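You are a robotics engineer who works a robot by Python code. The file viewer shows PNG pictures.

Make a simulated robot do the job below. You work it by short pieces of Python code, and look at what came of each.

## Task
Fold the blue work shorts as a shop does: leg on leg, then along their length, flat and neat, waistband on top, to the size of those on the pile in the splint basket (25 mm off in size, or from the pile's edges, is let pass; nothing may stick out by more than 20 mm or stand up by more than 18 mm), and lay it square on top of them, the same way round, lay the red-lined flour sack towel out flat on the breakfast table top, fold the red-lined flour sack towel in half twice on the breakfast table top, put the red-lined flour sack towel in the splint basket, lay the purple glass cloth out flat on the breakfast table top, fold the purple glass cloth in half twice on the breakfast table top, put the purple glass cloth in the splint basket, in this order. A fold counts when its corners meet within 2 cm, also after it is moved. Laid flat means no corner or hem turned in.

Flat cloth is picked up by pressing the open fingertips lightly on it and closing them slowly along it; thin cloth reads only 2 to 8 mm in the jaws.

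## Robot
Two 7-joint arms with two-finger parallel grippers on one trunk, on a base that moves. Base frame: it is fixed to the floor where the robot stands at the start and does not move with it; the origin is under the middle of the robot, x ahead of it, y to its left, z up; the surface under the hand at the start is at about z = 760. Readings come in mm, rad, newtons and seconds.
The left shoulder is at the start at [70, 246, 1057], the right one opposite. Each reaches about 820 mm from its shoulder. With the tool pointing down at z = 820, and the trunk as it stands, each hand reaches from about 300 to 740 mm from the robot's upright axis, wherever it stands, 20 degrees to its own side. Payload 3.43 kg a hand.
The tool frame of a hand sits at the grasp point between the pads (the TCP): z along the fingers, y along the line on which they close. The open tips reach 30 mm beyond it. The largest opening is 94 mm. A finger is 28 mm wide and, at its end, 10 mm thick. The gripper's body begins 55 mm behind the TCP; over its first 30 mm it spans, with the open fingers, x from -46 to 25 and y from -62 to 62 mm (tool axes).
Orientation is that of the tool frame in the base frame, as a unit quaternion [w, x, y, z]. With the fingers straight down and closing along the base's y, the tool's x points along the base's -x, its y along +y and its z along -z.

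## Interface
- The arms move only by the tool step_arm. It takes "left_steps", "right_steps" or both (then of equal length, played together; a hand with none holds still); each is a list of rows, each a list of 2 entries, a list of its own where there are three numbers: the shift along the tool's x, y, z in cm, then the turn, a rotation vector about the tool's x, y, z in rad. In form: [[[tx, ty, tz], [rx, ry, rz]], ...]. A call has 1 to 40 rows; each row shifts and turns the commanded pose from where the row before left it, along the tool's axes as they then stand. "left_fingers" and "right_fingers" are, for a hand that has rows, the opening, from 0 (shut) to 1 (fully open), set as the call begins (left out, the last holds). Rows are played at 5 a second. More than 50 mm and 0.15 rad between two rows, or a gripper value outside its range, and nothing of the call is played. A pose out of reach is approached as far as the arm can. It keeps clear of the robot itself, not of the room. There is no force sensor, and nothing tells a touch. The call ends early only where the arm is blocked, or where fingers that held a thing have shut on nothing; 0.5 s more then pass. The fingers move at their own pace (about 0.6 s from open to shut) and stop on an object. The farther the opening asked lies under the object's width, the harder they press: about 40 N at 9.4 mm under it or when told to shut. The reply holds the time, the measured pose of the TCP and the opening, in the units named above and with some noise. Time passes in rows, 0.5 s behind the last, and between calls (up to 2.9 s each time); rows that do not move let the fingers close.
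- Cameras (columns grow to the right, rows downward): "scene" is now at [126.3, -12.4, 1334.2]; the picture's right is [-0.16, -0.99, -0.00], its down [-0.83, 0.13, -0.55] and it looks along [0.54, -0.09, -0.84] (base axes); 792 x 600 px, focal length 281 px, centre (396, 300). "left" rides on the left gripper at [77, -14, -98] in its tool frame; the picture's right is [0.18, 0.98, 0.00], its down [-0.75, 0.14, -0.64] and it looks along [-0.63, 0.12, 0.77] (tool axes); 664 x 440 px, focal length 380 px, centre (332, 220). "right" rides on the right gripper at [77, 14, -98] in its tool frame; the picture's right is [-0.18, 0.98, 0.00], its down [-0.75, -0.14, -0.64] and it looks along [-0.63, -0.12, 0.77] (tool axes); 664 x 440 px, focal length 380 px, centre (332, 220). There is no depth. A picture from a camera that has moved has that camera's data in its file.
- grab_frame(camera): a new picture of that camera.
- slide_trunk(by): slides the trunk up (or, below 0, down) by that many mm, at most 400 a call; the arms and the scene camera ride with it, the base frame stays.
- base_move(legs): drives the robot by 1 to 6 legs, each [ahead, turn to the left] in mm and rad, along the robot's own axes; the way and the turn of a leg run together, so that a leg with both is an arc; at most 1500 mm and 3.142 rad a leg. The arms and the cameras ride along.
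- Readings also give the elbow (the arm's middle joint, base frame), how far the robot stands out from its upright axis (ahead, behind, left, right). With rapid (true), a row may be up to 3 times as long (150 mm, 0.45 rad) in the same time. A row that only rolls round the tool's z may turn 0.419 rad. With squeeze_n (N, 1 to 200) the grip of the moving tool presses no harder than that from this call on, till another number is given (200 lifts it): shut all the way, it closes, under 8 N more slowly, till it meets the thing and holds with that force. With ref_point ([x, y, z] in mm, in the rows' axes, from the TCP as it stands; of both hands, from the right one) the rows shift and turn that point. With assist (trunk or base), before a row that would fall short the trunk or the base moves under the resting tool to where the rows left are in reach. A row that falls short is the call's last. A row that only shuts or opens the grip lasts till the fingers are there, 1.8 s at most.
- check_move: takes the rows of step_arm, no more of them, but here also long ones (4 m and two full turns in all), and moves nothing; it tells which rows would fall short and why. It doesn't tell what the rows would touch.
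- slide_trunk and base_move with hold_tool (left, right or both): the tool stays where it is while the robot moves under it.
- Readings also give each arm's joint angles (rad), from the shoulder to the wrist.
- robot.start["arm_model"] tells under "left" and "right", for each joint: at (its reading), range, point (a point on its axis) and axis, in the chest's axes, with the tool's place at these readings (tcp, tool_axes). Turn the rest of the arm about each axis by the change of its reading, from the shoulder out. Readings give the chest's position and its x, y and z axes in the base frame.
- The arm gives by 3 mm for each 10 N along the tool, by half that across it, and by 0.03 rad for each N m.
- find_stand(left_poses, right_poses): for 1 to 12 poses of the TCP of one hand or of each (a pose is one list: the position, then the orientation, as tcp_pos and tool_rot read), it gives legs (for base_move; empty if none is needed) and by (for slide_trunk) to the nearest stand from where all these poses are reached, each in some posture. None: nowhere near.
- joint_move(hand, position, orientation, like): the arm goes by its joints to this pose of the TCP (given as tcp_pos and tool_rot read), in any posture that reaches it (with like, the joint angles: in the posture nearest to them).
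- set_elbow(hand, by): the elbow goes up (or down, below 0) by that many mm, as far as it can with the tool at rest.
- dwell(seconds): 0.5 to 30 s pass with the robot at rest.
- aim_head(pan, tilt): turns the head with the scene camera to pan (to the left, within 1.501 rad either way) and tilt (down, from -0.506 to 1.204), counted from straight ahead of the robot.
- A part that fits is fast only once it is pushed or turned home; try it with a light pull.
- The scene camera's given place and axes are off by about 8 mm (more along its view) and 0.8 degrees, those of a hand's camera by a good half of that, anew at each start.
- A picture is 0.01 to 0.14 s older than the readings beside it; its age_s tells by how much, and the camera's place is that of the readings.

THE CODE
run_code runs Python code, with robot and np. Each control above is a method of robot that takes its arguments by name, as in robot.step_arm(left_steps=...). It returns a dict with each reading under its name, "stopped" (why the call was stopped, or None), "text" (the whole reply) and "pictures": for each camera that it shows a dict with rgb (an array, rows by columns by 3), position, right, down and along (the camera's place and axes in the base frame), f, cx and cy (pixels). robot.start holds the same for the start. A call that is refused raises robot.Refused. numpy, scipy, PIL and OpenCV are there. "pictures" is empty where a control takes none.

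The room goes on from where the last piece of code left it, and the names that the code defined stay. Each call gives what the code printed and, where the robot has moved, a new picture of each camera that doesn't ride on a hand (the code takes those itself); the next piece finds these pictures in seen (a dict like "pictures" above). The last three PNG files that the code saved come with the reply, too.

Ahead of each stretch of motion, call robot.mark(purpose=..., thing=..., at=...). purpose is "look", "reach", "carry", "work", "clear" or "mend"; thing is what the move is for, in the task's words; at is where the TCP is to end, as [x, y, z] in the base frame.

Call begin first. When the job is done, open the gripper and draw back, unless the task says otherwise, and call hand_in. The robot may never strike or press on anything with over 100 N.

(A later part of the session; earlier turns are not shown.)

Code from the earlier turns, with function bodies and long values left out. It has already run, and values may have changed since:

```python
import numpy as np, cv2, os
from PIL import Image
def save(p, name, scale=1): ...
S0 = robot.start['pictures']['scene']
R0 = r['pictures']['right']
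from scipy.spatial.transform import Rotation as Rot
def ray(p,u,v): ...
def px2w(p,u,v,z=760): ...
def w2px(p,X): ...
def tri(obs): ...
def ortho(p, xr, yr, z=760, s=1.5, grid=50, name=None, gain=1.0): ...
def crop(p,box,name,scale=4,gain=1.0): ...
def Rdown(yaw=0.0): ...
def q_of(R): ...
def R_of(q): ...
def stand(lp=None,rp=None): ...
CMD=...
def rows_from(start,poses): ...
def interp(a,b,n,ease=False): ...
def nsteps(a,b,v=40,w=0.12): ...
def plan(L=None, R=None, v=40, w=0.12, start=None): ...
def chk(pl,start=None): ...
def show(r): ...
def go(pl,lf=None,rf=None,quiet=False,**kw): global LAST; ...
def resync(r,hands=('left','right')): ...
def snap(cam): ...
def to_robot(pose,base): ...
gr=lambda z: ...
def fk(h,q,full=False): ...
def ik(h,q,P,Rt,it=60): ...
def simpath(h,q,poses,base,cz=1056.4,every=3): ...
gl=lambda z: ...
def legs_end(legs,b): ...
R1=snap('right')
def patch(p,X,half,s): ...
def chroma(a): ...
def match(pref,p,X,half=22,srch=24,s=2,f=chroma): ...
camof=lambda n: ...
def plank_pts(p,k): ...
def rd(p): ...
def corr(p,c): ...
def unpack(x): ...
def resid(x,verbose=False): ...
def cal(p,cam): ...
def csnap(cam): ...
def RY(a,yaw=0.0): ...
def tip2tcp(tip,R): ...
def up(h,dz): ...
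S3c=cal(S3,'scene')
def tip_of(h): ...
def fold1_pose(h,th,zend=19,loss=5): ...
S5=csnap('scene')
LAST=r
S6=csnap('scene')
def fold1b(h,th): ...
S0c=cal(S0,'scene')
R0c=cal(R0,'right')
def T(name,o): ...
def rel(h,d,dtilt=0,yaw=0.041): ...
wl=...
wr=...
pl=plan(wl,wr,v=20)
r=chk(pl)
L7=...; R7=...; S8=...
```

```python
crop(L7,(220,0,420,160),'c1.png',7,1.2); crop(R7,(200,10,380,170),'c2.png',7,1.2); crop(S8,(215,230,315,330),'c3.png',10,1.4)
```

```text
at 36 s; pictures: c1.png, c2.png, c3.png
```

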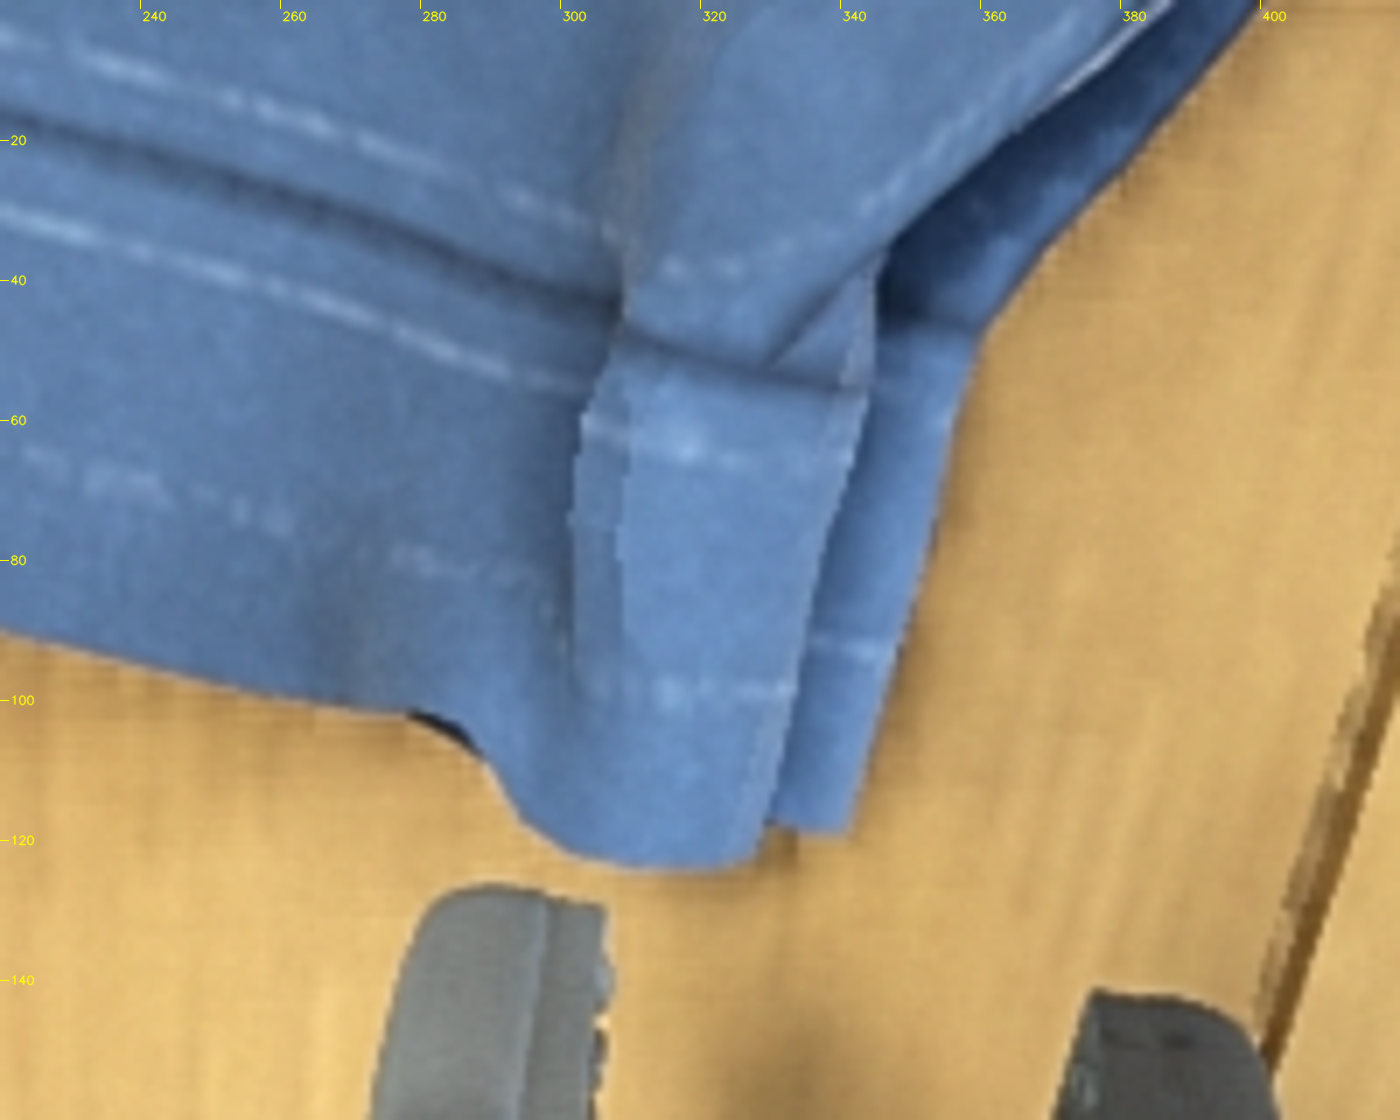

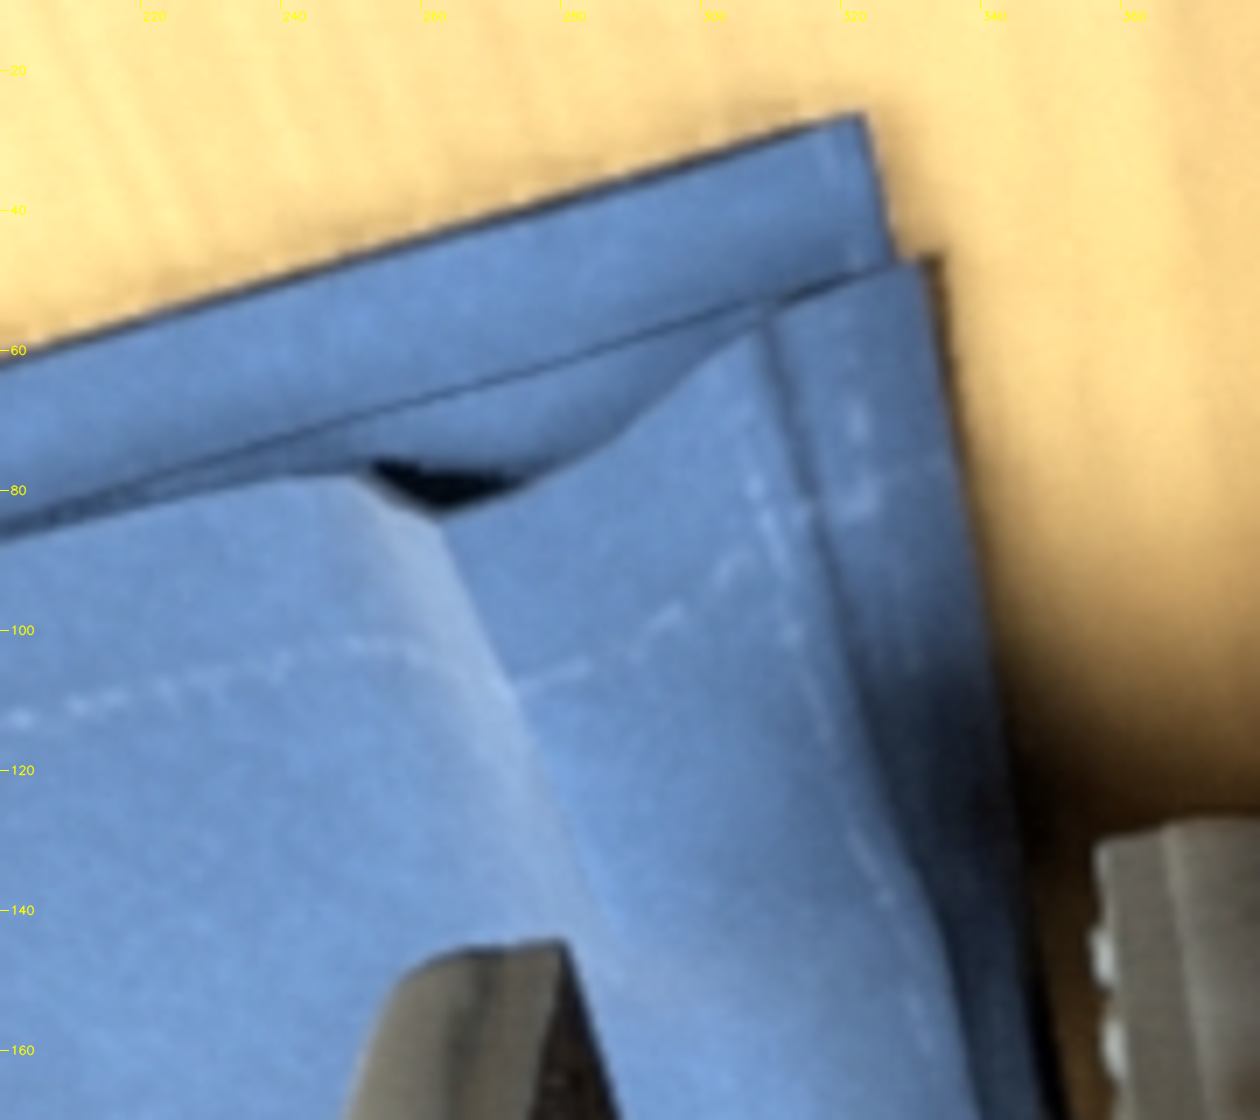

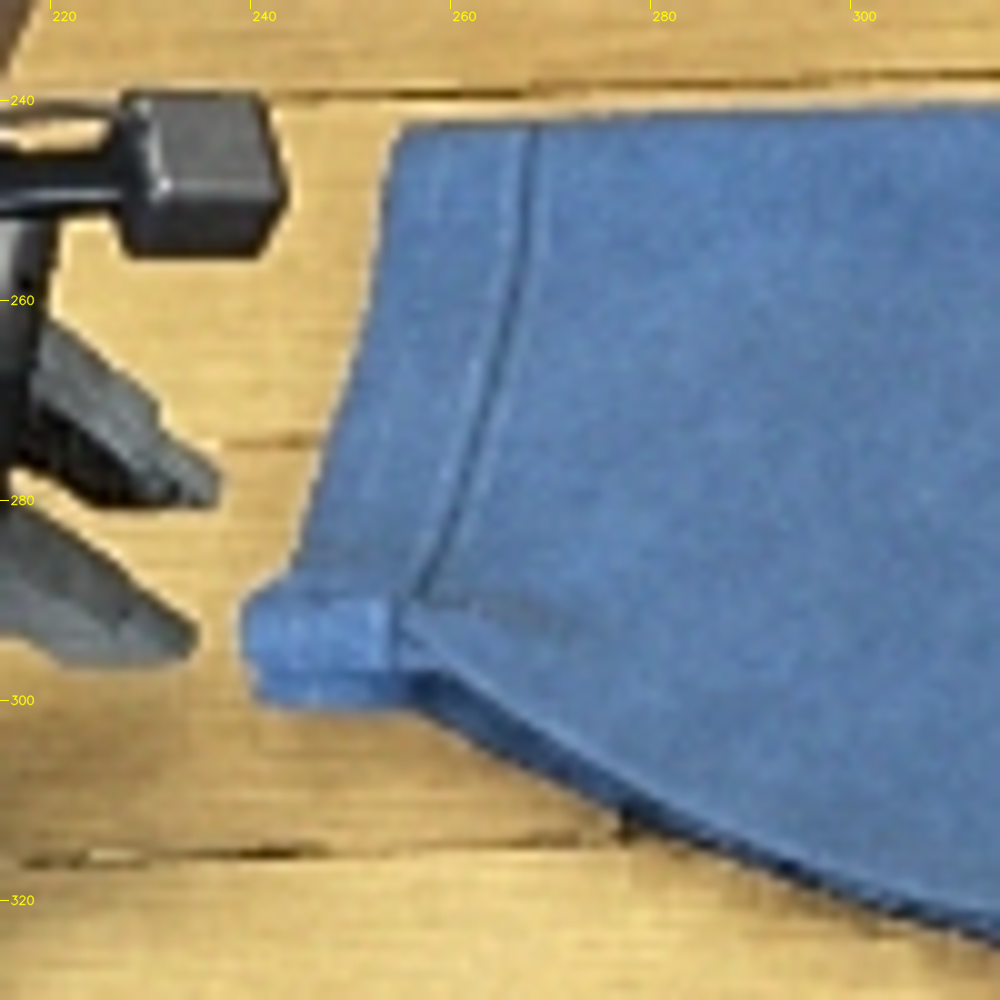

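```python
def emu(pose,Bf,czf):
    # where a pose for a future stand lies relative to the robot as it stands now
    p,R=to_robot(pose,Bf); b=LAST['robot x, y, heading']; Rb=Rot.from_euler('z',b[2])
    return (Rb.apply(p)+[b[0],b[1],LAST['chest position'][2]-czf],Rb*R)
def echk(Lw,Rw,Bf,czf,v=45,w=0.14):
    pl=plan([emu(x,Bf,czf) for x in Lw] if Lw else None,[emu(x,Bf,czf) for x in Rw] if Rw else None,v=v,w=w)
    n=len(next(iter(pl.values())))
    if n>40:
        idx=np.unique(np.round(np.linspace(0,n-1,40)).astype(int)); pl={h:[pl[h][i] for i in idx] for h in pl}
    r=robot.check_move(**{h+'_steps':rows_from(CMD[h],pl[h]) for h in pl}); print(Bf,czf,n,r['text'][:600]); return pl
def segd(a,b,c,d):
    s=np.linspace(0,1,15)[:,None]; A=a+(b-a)*s; C=c+(d-c)*s
    return np.linalg.norm(A[:,None]-C[None],axis=2).min()
def clear(ql,qr):
    out=[]
    Pl,_,pl_,_=fk('left',ql,True); Pr,_,pr_,_=fk('right',qr,True)
    return round(segd(pl_[3],pl_[5],pr_[3],pr_[5])),round(segd(pl_[3],pl_[5],pr_[5],Pr)),round(segd(pr_[3],pr_[5],pl_[5],Pl))
wL=lambda z:tip2tcp([614,197,z],Rdown(np.pi+0.04)); wR=lambda z:tip2tcp([447,190,z],Rdown(0.04))
for Bf,cz in (((20,60,0),1157),((20,120,0),1157),((10,160,-0.2),1157),((0,200,0),1157),((20,120,0),1257),((0,200,-0.3),1257),((20,120,0),1057)):
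    pl=echk([wL(860),wL(762)],[wR(860),wR(762)],Bf,cz)
    qs={}
    for h in pl:
        q=LAST[h+'_joint angles']
        for ps in pl[h]:
            p,R=to_robot(ps,LAST['robot x, y, heading']); q,ep,er=ik(h,q,p-[0,0,LAST['chest position'][2]],R.as_matrix())
        qs[h]=q; print('  ',h,np.round(q,2),round(ep,1))
    print('   clear',clear(qs['left'],qs['right']))
```

```text
(20, 60, 0) 1157 16 every row is in reach
   left [1.5  0.34 1.12 1.1  1.36 1.32 0.41] 0.0
   right [ 1.76 -0.38  0.77  1.21 -0.7  -1.02  1.52] 0.1
   clear (119, 119, 167)
(20, 120, 0) 1157 16 every row is in reach
   left [1.47 0.19 1.14 0.99 1.36 1.35 0.44] 0.0
   right [ 1.89 -0.28  0.68  1.45 -0.7  -0.84  1.45] 0.0
   clear (123, 123, 167)
(10, 160, -0.2) 1157 17 every row is in reach
   left [1.51 0.42 1.12 1.19 1.33 1.31 0.62] 0.0
   right [ 1.82 -0.38  0.73  1.29 -0.67 -0.94  1.3 ] 0.0
   clear (138, 138, 167)
(0, 200, 0) 1157 16 every row is in reach
   left [ 1.35 -0.22  1.16  0.39  1.41  1.46  0.23] 0.0
   right [ 1.93 -0.07  0.63  1.6  -0.82 -0.78  1.38] 0.0
   clear (100, 100, 167)
(20, 120, 0) 1257 16 every row is in reach
   left [1.21 0.   1.16 0.57 1.37 1.24 0.3 ] 0.0
   right [ 1.56 -0.33  0.59  1.19 -0.87 -0.8   1.45] 0.0
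   clear (111, 111, 167)
(0, 200, -0.3) 1257 18 every row is in reach
   left [1.27 0.32 1.15 0.88 1.35 1.17 0.61] 0.0
   right [ 1.39 -0.38  0.75  0.93 -0.94 -1.02  1.19] 0.3
   clear (137, 137, 167)
(20, 120, 0) 1057 16 every row is in reach
   left [1.68 0.26 1.15 1.15 1.4  1.5  0.43] 0.0
   right [ 2.16 -0.21  0.77  1.58 -0.49 -0.96  1.41] 0.0
   clear (123, 123, 167)
at 36 s; pictures: scene
```

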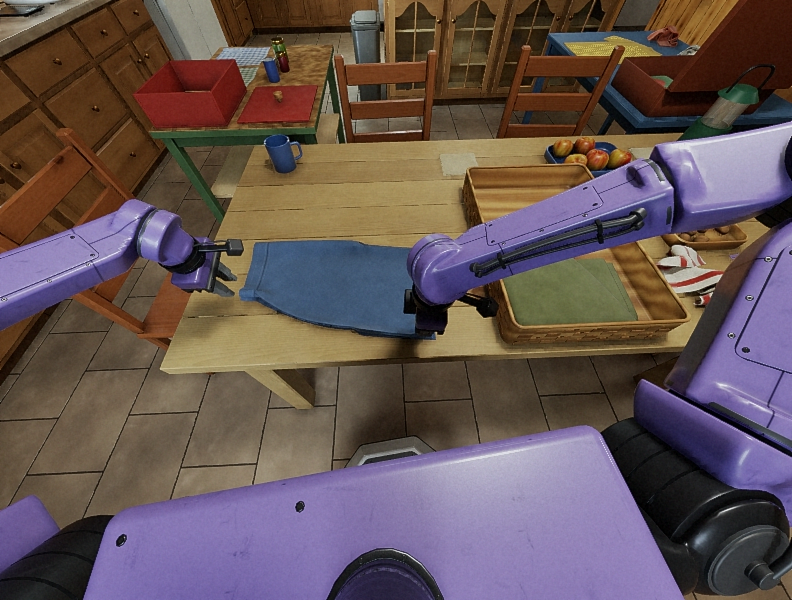

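```python
crop(S0,(0,170,250,450),'c1.png',4,1.4); crop(S8,(0,100,230,370),'c2.png',4,1.4)
print('seat near back corner',px2w(S0c,148,395,450),'near front',px2w(S0c,215,385,450))
def simall(Lp,Rp,qs,Bf,cz,every=6):
    qs=dict(qs)
    for i,(a,b) in enumerate(zip(Lp,Rp)):
        es=[]
        for h,ps in (('left',a),('right',b)):
            p,R=to_robot(ps,Bf); qs[h],ep,er=ik(h,qs[h],p-[0,0,cz],R.as_matrix()); es.append(round(ep,1))
        if i%every==0 or i==len(Lp)-1 or max(es)>2: print(i,np.round(a[0]),np.round(qs['left'],2),np.round(qs['right'],2),es,clear(qs['left'],qs['right']))
    return qs
def pair(c,yaw,tilt=0.0,d=167.):
    # c: middle between the two fingertips; yaw 0 = left hand at +y, closing along x; tilt<0: tool points ahead
    e=np.array([-np.sin(yaw),np.cos(yaw),0]); c=np.array(c,float)
    return tip2tcp(c+e*d/2,RY(tilt,yaw)*Rdown(yaw+1.5*np.pi)),tip2tcp(c-e*d/2,RY(tilt,yaw)*Rdown(yaw+0.5*np.pi))
B2=(-5,160,-0.2)
st={h:(lambda x:x)(CMD[h]) for h in CMD}
pl=plan([emu(wL(860),B2,1157),emu(wL(762),B2,1157)],[emu(wR(860),B2,1157),emu(wR(762),B2,1157)])
qs=simall(pl['left'],pl['right'],{h:LAST[h+'_joint angles'] for h in pl},LAST['robot x, y, heading'],LAST['chest position'][2])
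w=[pair([530,193,762],-np.pi/2+0.04),pair([520,150,950],-1.3),pair([480,100,1200],-0.5)]
pl=plan([x[0] for x in w[1:]],[x[1] for x in w[1:]],start={'left':w[0][0],'right':w[0][1]})
qs=simall(pl['left'],pl['right'],qs,B2,1157)
print('place')
B3=(50,-555,0.05)
w=[pair([540,-545,1300],0.05),pair([600,-545,1240],0.05),pair([590,-545,1160],0.05),pair([335,-558,1010],0.05,0.25)]
pl=plan([x[0] for x in w[1:]],[x[1] for x in w[1:]],start={'left':w[0][0],'right':w[0][1]})
qs=simall(pl['left'],pl['right'],qs,B3,1257)
w=[pair([335,-558,1010],0.05,0.25),pair([500,-550,920],0.05,0.4),pair([575,-545,800],0.05,0.5)]
pl=plan([x[0] for x in w[1:]],[x[1] for x in w[1:]],start={'left':w[0][0],'right':w[0][1]})
qs=simall(pl['left'],pl['right'],qs,B3,1130)
```

```text
seat near back corner [481.05806786 723.66128484 450.        ] near front [479.13721758 519.38416371 450.        ]
0 [415. 174. 865.] [ 2.1   1.03  0.92  1.84  1.25  1.35 -1.21] [ 2.38  0.52  0.83  2.29 -0.99 -1.14  0.51] [np.float64(0.0), np.float64(0.0)] (417, 417, 417)
6 [447. 129. 837.] [ 1.94  0.79  1.    1.68  1.27  1.39 -0.47] [ 2.25  0.18  0.88  2.   -0.86 -1.06  0.86] [np.float64(0.0), np.float64(0.0)] (289, 289, 289)
12 [478.  85. 809.] [1.79 0.58 1.08 1.43 1.33 1.46 0.15] [ 2.12 -0.11  0.89  1.64 -0.67 -1.07  1.13] [np.float64(0.0), np.float64(0.0)] (191, 191, 197)
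18 [499.  55. 725.] [1.56 0.41 1.13 1.16 1.36 1.37 0.56] [ 1.87 -0.35  0.77  1.28 -0.62 -1.02  1.28] [np.float64(0.0), np.float64(0.0)] (133, 133, 167)
19 [499.  55. 692.] [1.49 0.38 1.13 1.09 1.36 1.32 0.56] [ 1.78 -0.38  0.73  1.22 -0.65 -0.98  1.26] [np.float64(0.0), np.float64(0.0)] (133, 133, 167)
0 [611. 192. 830.] [1.57 0.41 1.13 1.17 1.36 1.38 0.62] [ 1.9  -0.31  0.78  1.33 -0.64 -1.01  1.24] [np.float64(0.0), np.float64(0.0)] (138, 138, 166)
6 [ 577.  173. 1051.] [1.99 0.47 1.2  1.38 1.41 1.79 0.96] [ 2.28  0.13  1.05  1.62 -0.42 -1.46  0.88] [np.float64(0.0), np.float64(0.0)] (155, 155, 157)
11 [ 520.  173. 1230.] [2.33 0.43 1.23 1.32 1.45 2.2  1.33] [ 2.41  0.31  1.23  1.41 -0.09 -2.07  0.43] [np.float64(0.0), np.float64(0.0)] (167, 167, 167)
place
0 [ 556. -462. 1310.] [2.26 0.34 1.3  1.3  1.46 2.14 1.75] [ 2.27  0.42  1.29  1.36 -0.21 -2.16  0.07] [np.float64(0.0), np.float64(0.0)] (167, 167, 167)
6 [ 555. -463. 1171.] [2.02 0.43 1.3  1.54 1.42 1.85 2.02] [ 2.04  0.52  1.27  1.59 -0.56 -1.85  0.01] [np.float64(0.0), np.float64(0.0)] (167, 167, 167)
12 [ 369. -473. 1058.] [1.82 0.62 1.3  2.17 1.4  1.65 2.55] [ 1.96  0.72  1.16  2.24 -0.74 -1.57  0.27] [np.float64(0.0), np.float64(0.0)] (167, 167, 167)
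13 [ 338. -474. 1039.] [1.77 0.63 1.29 2.25 1.37 1.6  2.63] [ 1.92  0.72  1.14  2.31 -0.8  -1.51  0.32] [np.float64(0.0), np.float64(0.0)] (167, 167, 167)
0 [ 372. -473. 1021.] [1.97 0.63 1.42 2.1  1.58 1.85 2.4 ] [ 2.14  0.72  1.24  2.16 -0.36 -1.78  0.28] [np.float64(0.0), np.float64(0.0)] (167, 167, 167)
6 [ 546. -463.  887.] [1.68 0.27 1.17 1.2  1.54 1.91 1.78] [ 1.69  0.36  1.17  1.27 -0.4  -1.91 -0.15] [np.float64(0.0), np.float64(0.0)] (167, 167, 167)
8 [ 585. -461.  826.] [1.52 0.05 1.09 0.73 1.55 1.99 1.51] [ 1.51  0.16  1.16  0.83 -0.37 -2.   -0.31] [np.float64(0.0), np.float64(0.0)] (167, 167, 167)
at 36 s; pictures: c1.png, c2.png
```

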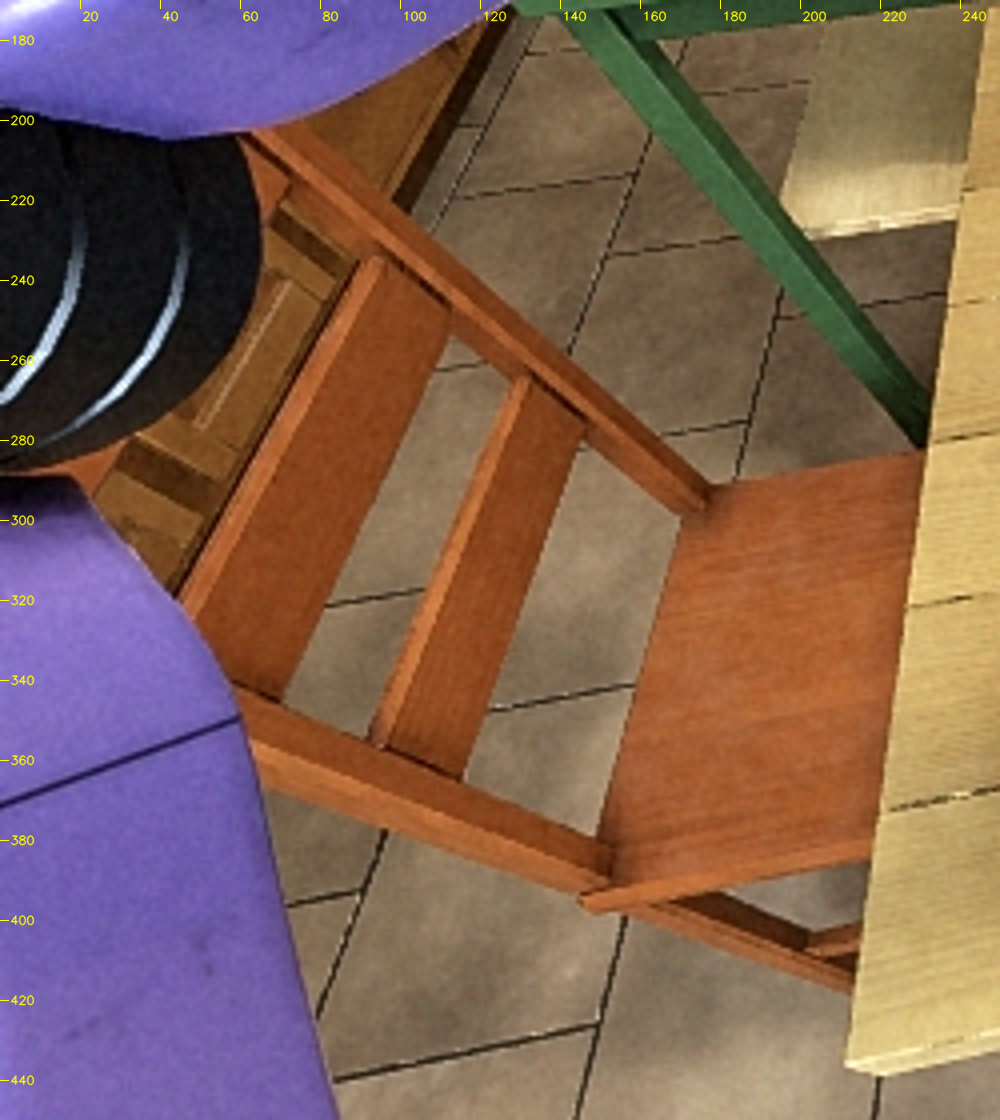

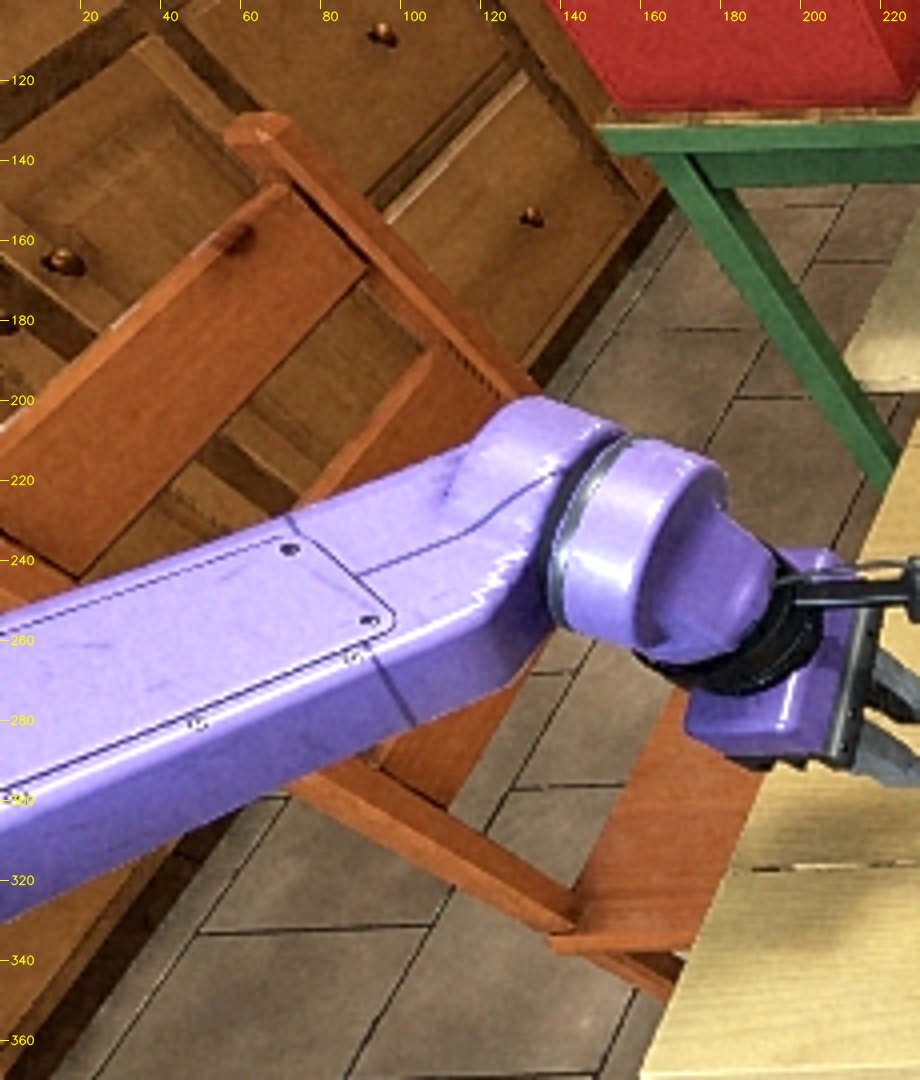

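```python
for d in (167,140,110,80):
    w=[pair([530,193,860],-np.pi/2+0.04,d=d),pair([530,193,762],-np.pi/2+0.04,d=d)]
    echk([x[0] for x in w],[x[1] for x in w],B2,1157)
w=[pair([530,193,860],-np.pi/2+0.04),pair([530,193,762],-np.pi/2+0.04),pair([520,150,950],-1.3),pair([480,100,1200],-0.5)]
echk([x[0] for x in w],[x[1] for x in w],B2,1157)
for d in (167,140,110):
    w=[pair([540,-545,1150],0.05,d=d),pair([540,-545,1300],0.05,d=d),pair([590,-545,1160],0.05,d=d),pair([335,-558,1010],0.05,0.25,d=d)]
    echk([x[0] for x in w],[x[1] for x in w],B3,1257)
```

```text
(-5, 160, -0.2) 1157 17 every row is in reach
(-5, 160, -0.2) 1157 17 every row is in reach
(-5, 160, -0.2) 1157 17 every row is in reach
(-5, 160, -0.2) 1157 17 right hand would fall short: row 13, 14 (row 13: the arm would meet the other arm; short by 10.0 mm and 0.035 rad; another posture of the arm reaches the last pose; with assist the robot looks for a place from which the rows are in reach)
(-5, 160, -0.2) 1157 28 every row is in reach
(50, -555, 0.05) 1257 37 left hand would fall short: row 14, 15, 16, 17, 18, 19, 20, 21, 22, 23, 24, 25, 26 (row 14: joint 7 at its end (1 is at the shoulder); short by 12.0 mm and 0.14 rad; another posture of the arm reaches the last pose; with assist the robot looks for a place from which the rows are in reach)
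(50, -555, 0.05) 1257 37 left hand would fall short: row 14, 15, 16, 17, 18, 19, 20, 21, 22, 23, 24, 25, 26 (row 14: joint 7 at its end (1 is at the shoulder); short by 12.0 mm and 0.14 rad; another posture of the arm reaches the last pose; with assist the robot looks for a place from which the rows are in reach)
(50, -555, 0.05) 1257 37 left hand would fall short: row 14, 15, 16, 17, 18, 19, 20, 21, 22, 23, 24, 25, 26 (row 14: joint 7 at its end (1 is at the shoulder); short by 11.0 mm and 0.105 rad; another posture of the arm reaches the last pose; with assist the robot looks for a place from which the rows are in reach)
at 36 s; pictures: scene
```

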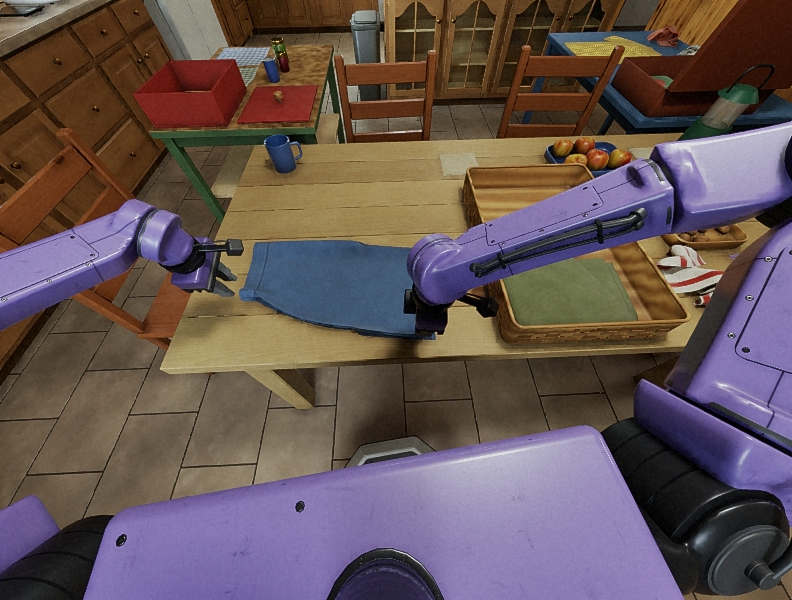

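```python
for Bf in ((20,40,0),(30,0,0.1),(50,-50,0.2),(40,-20,0.4),(40,-20,0.7),(80,-100,0.55)):
  for d in (167,130):
    w=[pair([530,193,860],-np.pi/2+0.04,d=d),pair([530,193,762],-np.pi/2+0.04,d=d),pair([520,150,950],-1.2),pair([480,100,1200],-0.3)]
    echk([x[0] for x in w],[x[1] for x in w],Bf,1157)
```

```text
(20, 40, 0) 1157 28 every row is in reach
(20, 40, 0) 1157 28 every row is in reach
(30, 0, 0.1) 1157 27 every row is in reach
(30, 0, 0.1) 1157 27 every row is in reach
(50, -50, 0.2) 1157 27 every row is in reach
(50, -50, 0.2) 1157 27 every row is in reach
(40, -20, 0.4) 1157 28 right hand would fall short: row 16 (row 16: the arm would meet the robot's body; short by 12.0 mm and 0.0 rad; another posture of the arm reaches the last pose; with assist the robot looks for a place from which the rows are in reach)
(40, -20, 0.4) 1157 28 left hand would fall short: row 13 (row 13: the arm would meet the other arm; short by 18.0 mm and 0.07 rad; another posture of the arm reaches the last pose; with assist the robot looks for a place from which the rows are in reach)
right hand would fall short: row 13 (row 13: the arm would meet the other arm; short by 8.0 mm and 0.07 rad; another posture of the arm reaches the last pose; with assist the robot looks for a place from which the rows are in reach)
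(40, -20, 0.7) 1157 30 left hand would fall short: row 13, 14, 15, 16, 17, 18 (row 13: the arm would meet the other arm; short by 17.0 mm and 0.035 rad; the last pose is in reach with the trunk moved by 150.0 mm; with assist the robot looks for a place from which the rows are in reach)
right hand would fall short: row 14 (row 14: the arm would meet the other arm; short by 4.0 mm and 0.07 rad; another posture of the arm reaches the last pose; with assist the robot looks for a place from which the rows are in reach)
(40, -20, 0.7) 1157 30 left hand would fall short: row 13, 14, 15, 16, 17, 18 (row 13: the arm would meet the other arm; short by 18.0 mm and 0.035 rad; the last pose is in reach with the trunk moved by 150.0 mm; with assist the robot looks for a place from which the rows are in reach)
right hand would fall short: row 13, 14 (row 13: the arm would meet the other arm; short by 4.0 mm and 0.07 rad; another posture of the arm reaches the last pose; with assist the robot looks for a place from which the rows are in reach)
(80, -100, 0.55) 1157 29 every row is in reach
(80, -100, 0.55) 1157 29 left hand would fall short: row 13, 14 (row 13: the arm would meet the other arm; short by 13.0 mm and 0.052 rad; another posture of the arm reaches the last pose; with assist the robot looks for a place from which the rows are in reach)
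right hand would fall short: row 13, 14 (row 13: the arm would meet the other arm; short by 13.0 mm and 0.122 rad; another posture of the arm reaches the last pose; with assist the robot looks for a place from which the rows are in reach)
at 36 s; pictures: scene
```

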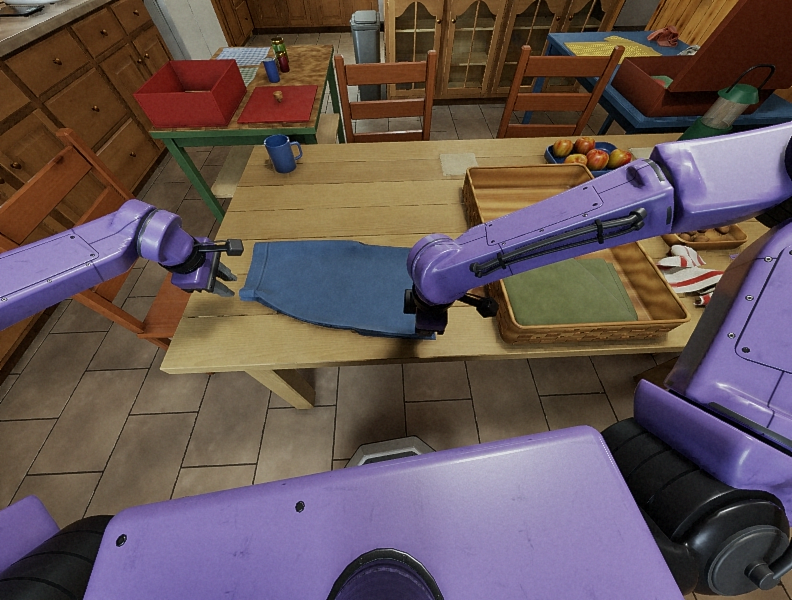

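```python
def legs_to(goal,rev=False):
    x,y,h=LAST['robot x, y, heading']; d=np.hypot(goal[0]-x,goal[1]-y); a=np.arctan2(goal[1]-y,goal[0]-x)
    if rev: a+=np.pi; d=-d
    wrap=lambda t:float((t+np.pi)%(2*np.pi)-np.pi)
    return [[0.0,wrap(a-h)],[float(d),0.0],[0.0,wrap(goal[2]-a)]]
robot.mark(purpose='reach',thing='blue work shorts',at=[447,190,792])
r=robot.slide_trunk(by=100); LAST=r
r=robot.base_move(legs=legs_to((30,10,0.05))); LAST=r; resync(r); show(r)
S9=csnap('scene')
ortho(S9,(250,750),(-450,350),z=763,name='o1.png',s=1.8,gain=1.4)
pl=plan([wL(850)],[wR(850)]); r=chk(pl)
```

```text
t 45.2 stopped None base [27.1, 3.6, 0.063] chest z 1157
 left [537.7 334.2 969.1] err [0. 0. 0.] rot err 0.000 w 25.8 j [ 2.1   1.08  0.93  1.87  1.23  1.36 -1.35] elbow [210.0, 505.0, 1222.0]
 right [399.2 -88.2 969.5] err [0. 0. 0.] rot err 0.000 w 26.5 j [ 2.39  0.58  0.82  2.33 -1.01 -1.16  0.45] elbow [306.0, -368.0, 1329.0]
every row is in reach
at 45 s; pictures: scene, o1.png
```

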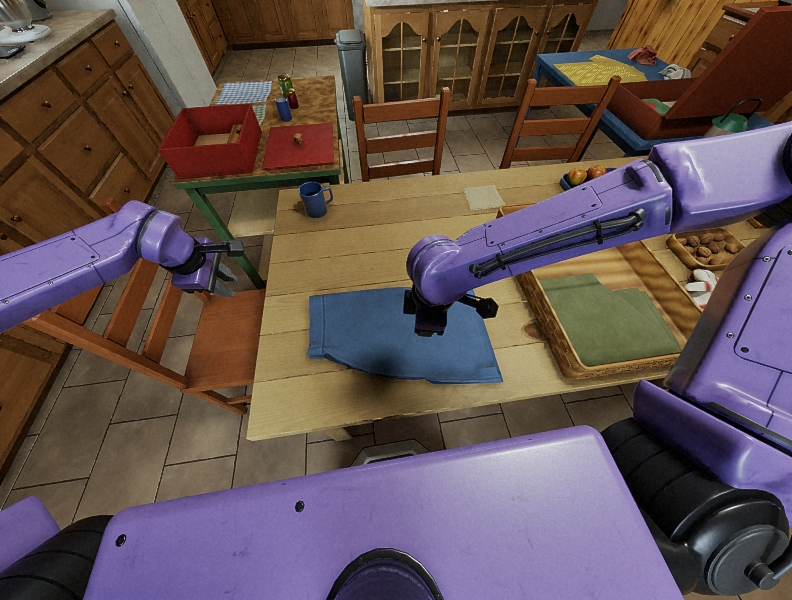

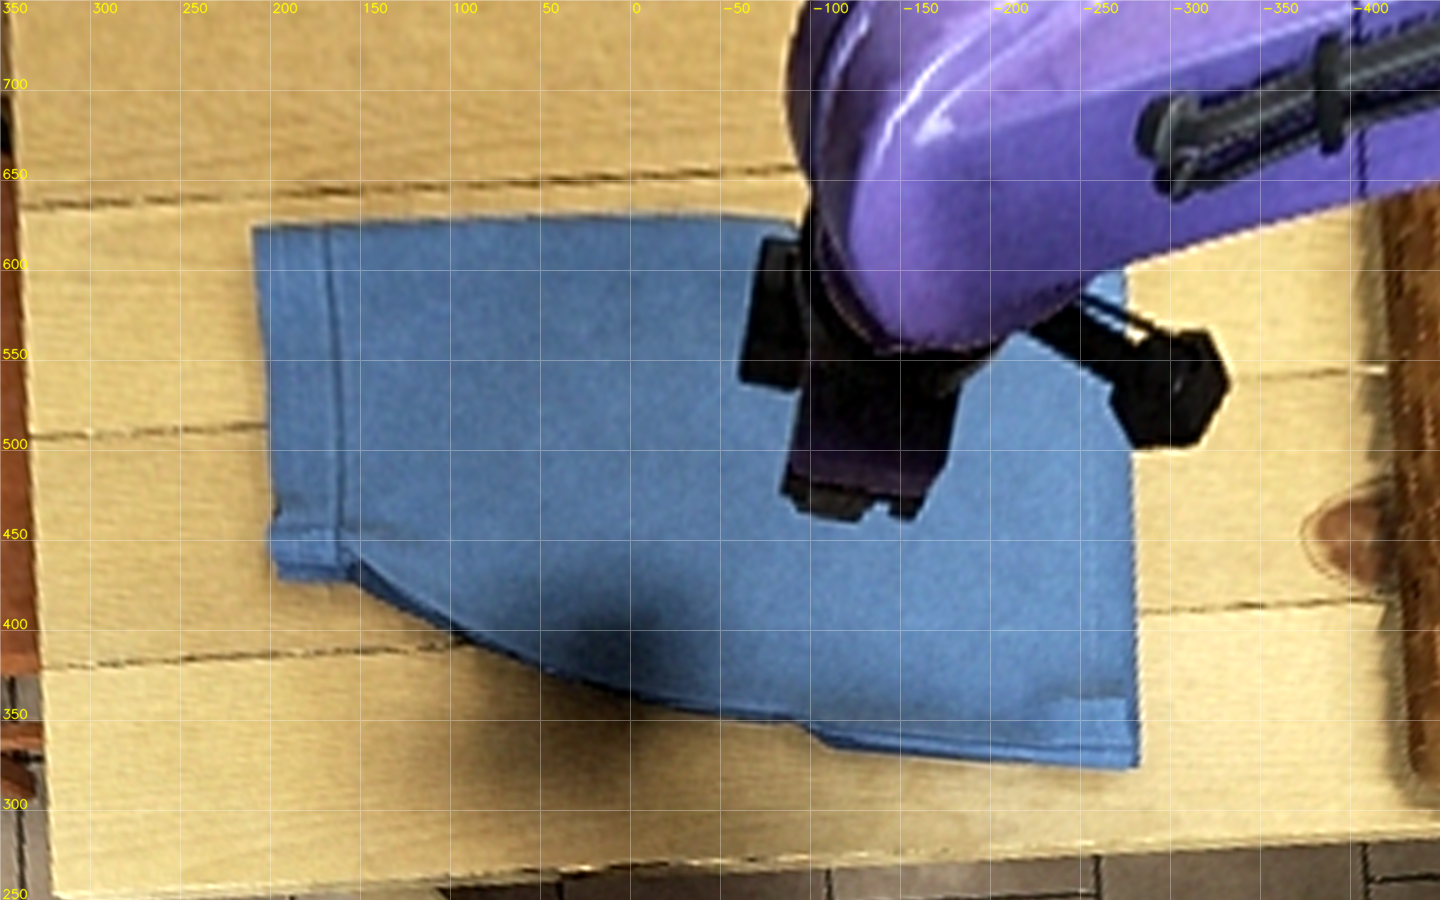

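```python
wL=lambda z:tip2tcp([608,192,z],Rdown(np.pi+0.04)); wR=lambda z:tip2tcp([448,184,z],Rdown(0.04))
pl=plan([wL(815)],[wR(815)],v=45,w=0.14); r=chk(pl)
if 'every row' in r['text']:
    go(pl,lf=0.6,rf=0.6)
    L8=csnap('left'); R8=csnap('right'); save(L8,'L.png',1.2); save(R8,'R.png',1.2)
    a=ortho(L8,(400,680),(100,300),z=764,name='o1.png',s=3); b=ortho(R8,(400,680),(100,300),z=764,name='o2.png',s=3)
    Image.fromarray(np.hstack([np.array(Image.open('o1.png')),np.array(Image.open('o2.png'))])).save('o3.png'); os.remove('o1.png'); os.remove('o2.png')
```

```text
every row is in reach
t 48.3 stopped None base [27.1, 3.6, 0.063] chest z 1157
 left [607.8 192.4 844.8] err [-0.2  0.4 -0.2] rot err 0.003 w 56.8 j [1.61 0.44 1.13 1.23 1.36 1.4  0.33] elbow [347.0, 368.0, 1155.0]
 right [447.9 184.  844.6] err [-0.1  0.  -0.4] rot err 0.007 w 56.4 j [ 1.8  -0.38  0.9   1.16 -0.66 -1.19  1.64] elbow [360.0, -95.0, 1199.0]
at 48 s; pictures: scene, L.png, R.png, o3.png
```

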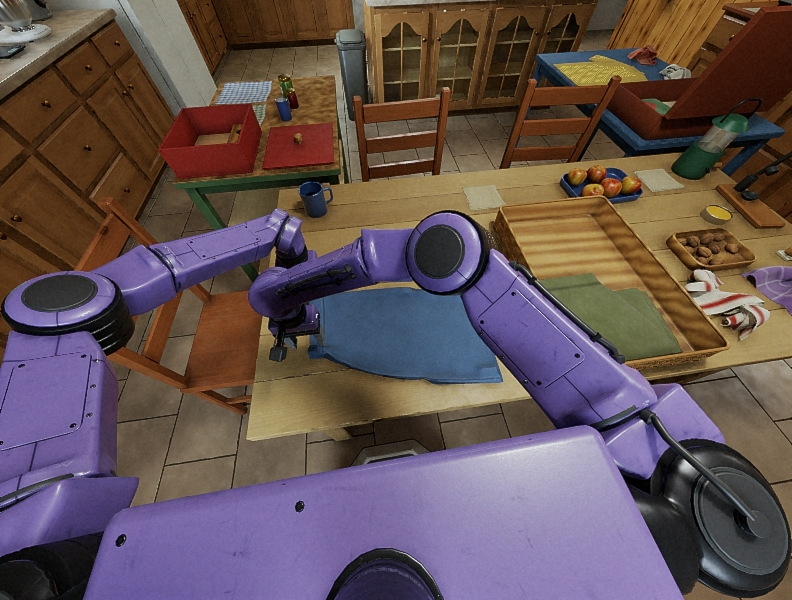

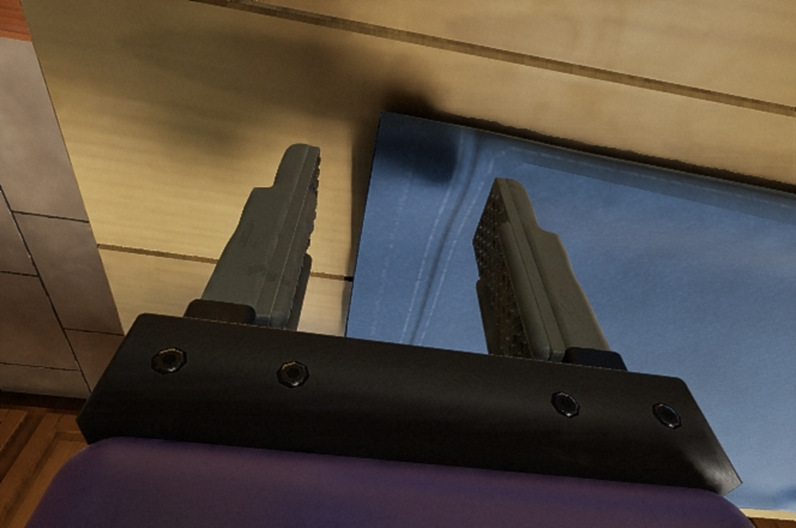

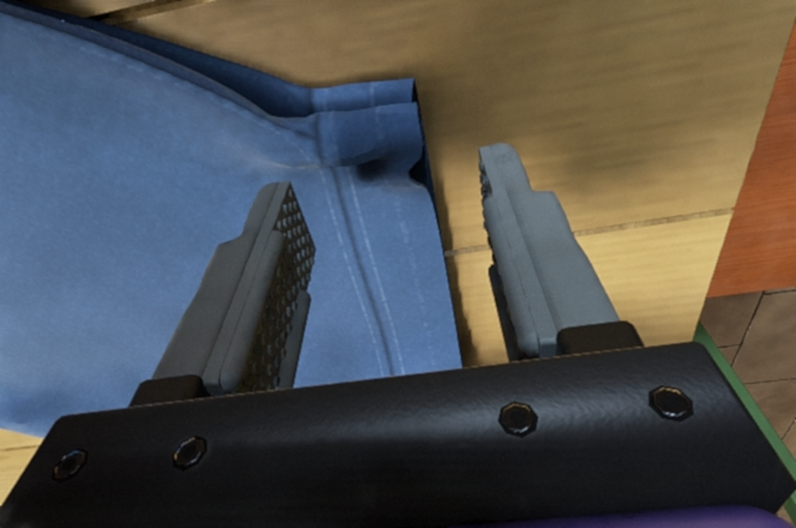

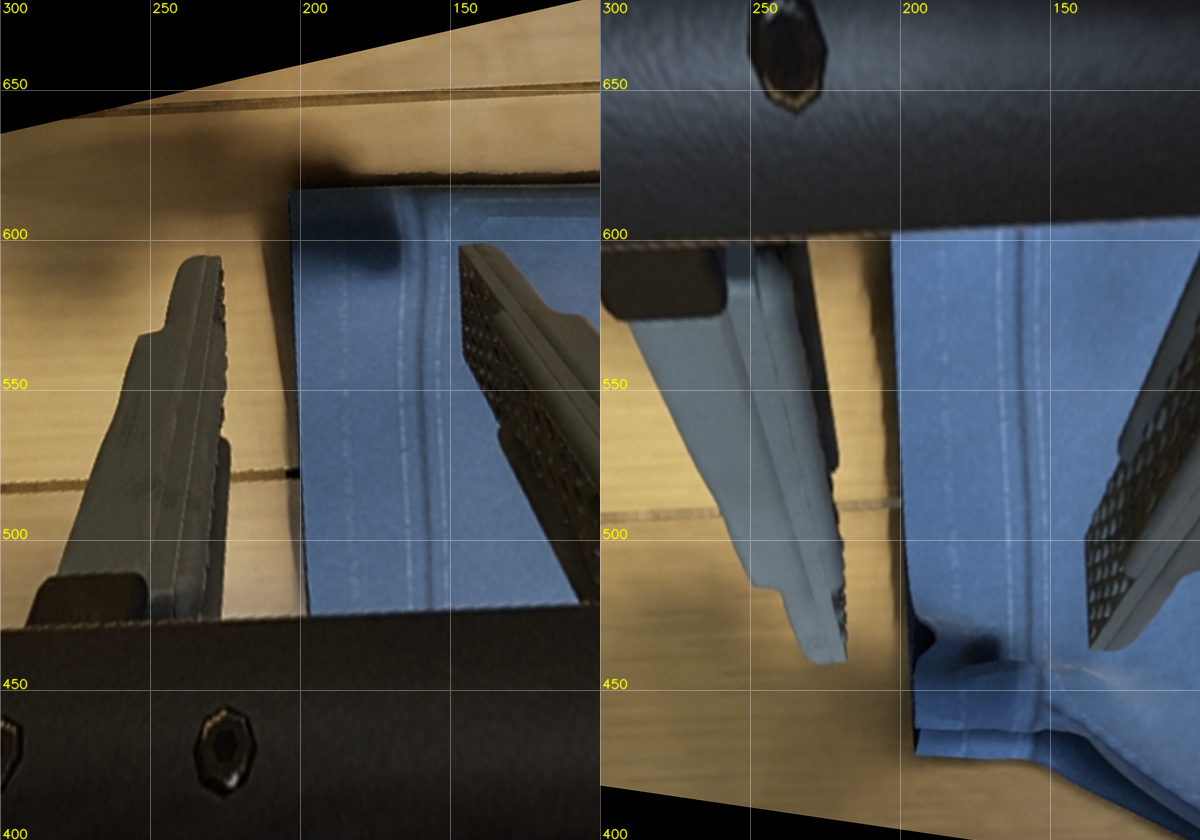

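```python
RLw=Rot.from_rotvec([-0.03,0,0])*Rdown(np.pi+0.04); RRw=Rdown(0.04)
print('left tool y',RLw.apply([0,1,0]))
pl=plan([tip2tcp([602,174.5,782],RLw),tip2tcp([602,174.5,762.5],RLw)],[tip2tcp([452,167.5,782],RRw),tip2tcp([452,167.5,762.5],RRw)],v=[20,7])
r=chk(pl)
if 'every row' in r['text']:
    go(pl,lf=0.48,rf=0.48)
    L9=csnap('left'); R9=csnap('right'); save(L9,'L.png',1.2); save(R9,'R.png',1.2)
```

```text
left tool y [ 0.03998933 -0.9987505   0.02997151]
every row is in reach
t 49.7 stopped None base [27.1, 3.6, 0.063] chest z 1158
 left [601.5 175.3 795.7] err [-0.5 -0.1  3.2] rot err 0.002 w 45.2 j [1.5  0.38 1.14 1.16 1.35 1.31 0.36] elbow [351.0, 354.0, 1125.0]
 right [451.6 167.1 795.3] err [-0.4 -0.4  2.8] rot err 0.006 w 45.6 j [ 1.63 -0.31  0.92  1.14 -0.87 -1.17  1.66] elbow [371.0, -111.0, 1156.0]
at 50 s; pictures: scene, L.png, R.png
```

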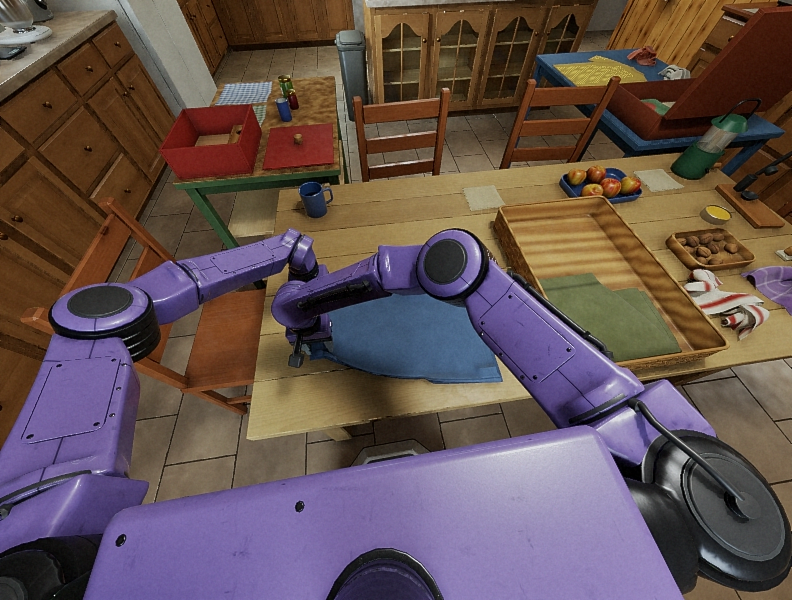

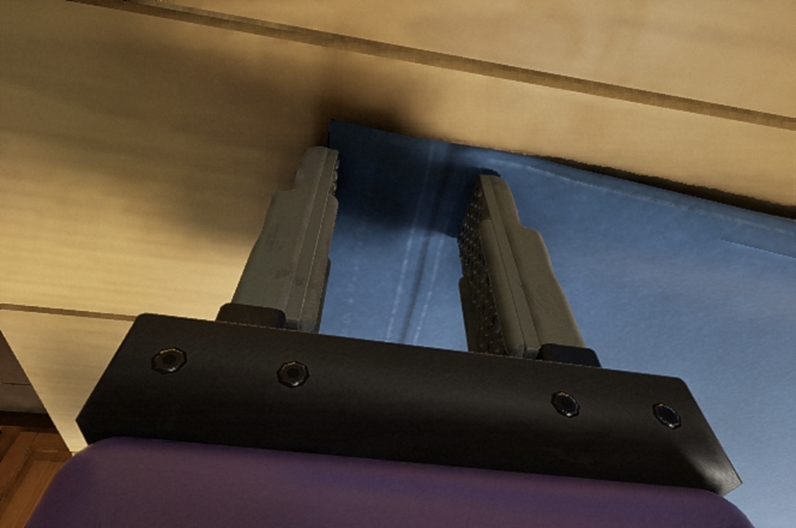

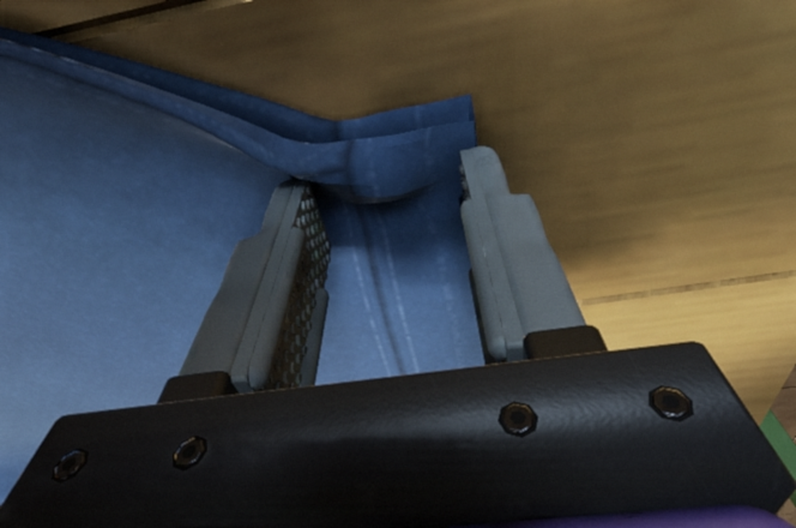

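```python
pl={'left':[up('left',0.5)]*6,'right':[up('right',0.3)]*6}
go(pl,lf=0,rf=0,squeeze_n=25)
L10=csnap('left'); R10=csnap('right'); crop(L10,(200,40,480,260),'L.png',4,1.6); crop(R10,(180,40,460,260),'R.png',4,1.6)
```

```text
t 52.8 stopped None base [27.1, 3.6, 0.063] chest z 1157
 left [601.2 175.  796.6] err [-0.8 -0.4  3.6] rot err 0.003 w 3.1 j [1.5  0.39 1.15 1.16 1.36 1.31 0.36] elbow [351.0, 354.0, 1125.0]
 right [452.8 166.7 797.2] err [ 0.8 -0.8  4.4] rot err 0.007 w 5.1 j [ 1.64 -0.32  0.92  1.13 -0.86 -1.18  1.66] elbow [371.0, -109.0, 1157.0]
at 53 s; pictures: scene, L.png, R.png
```

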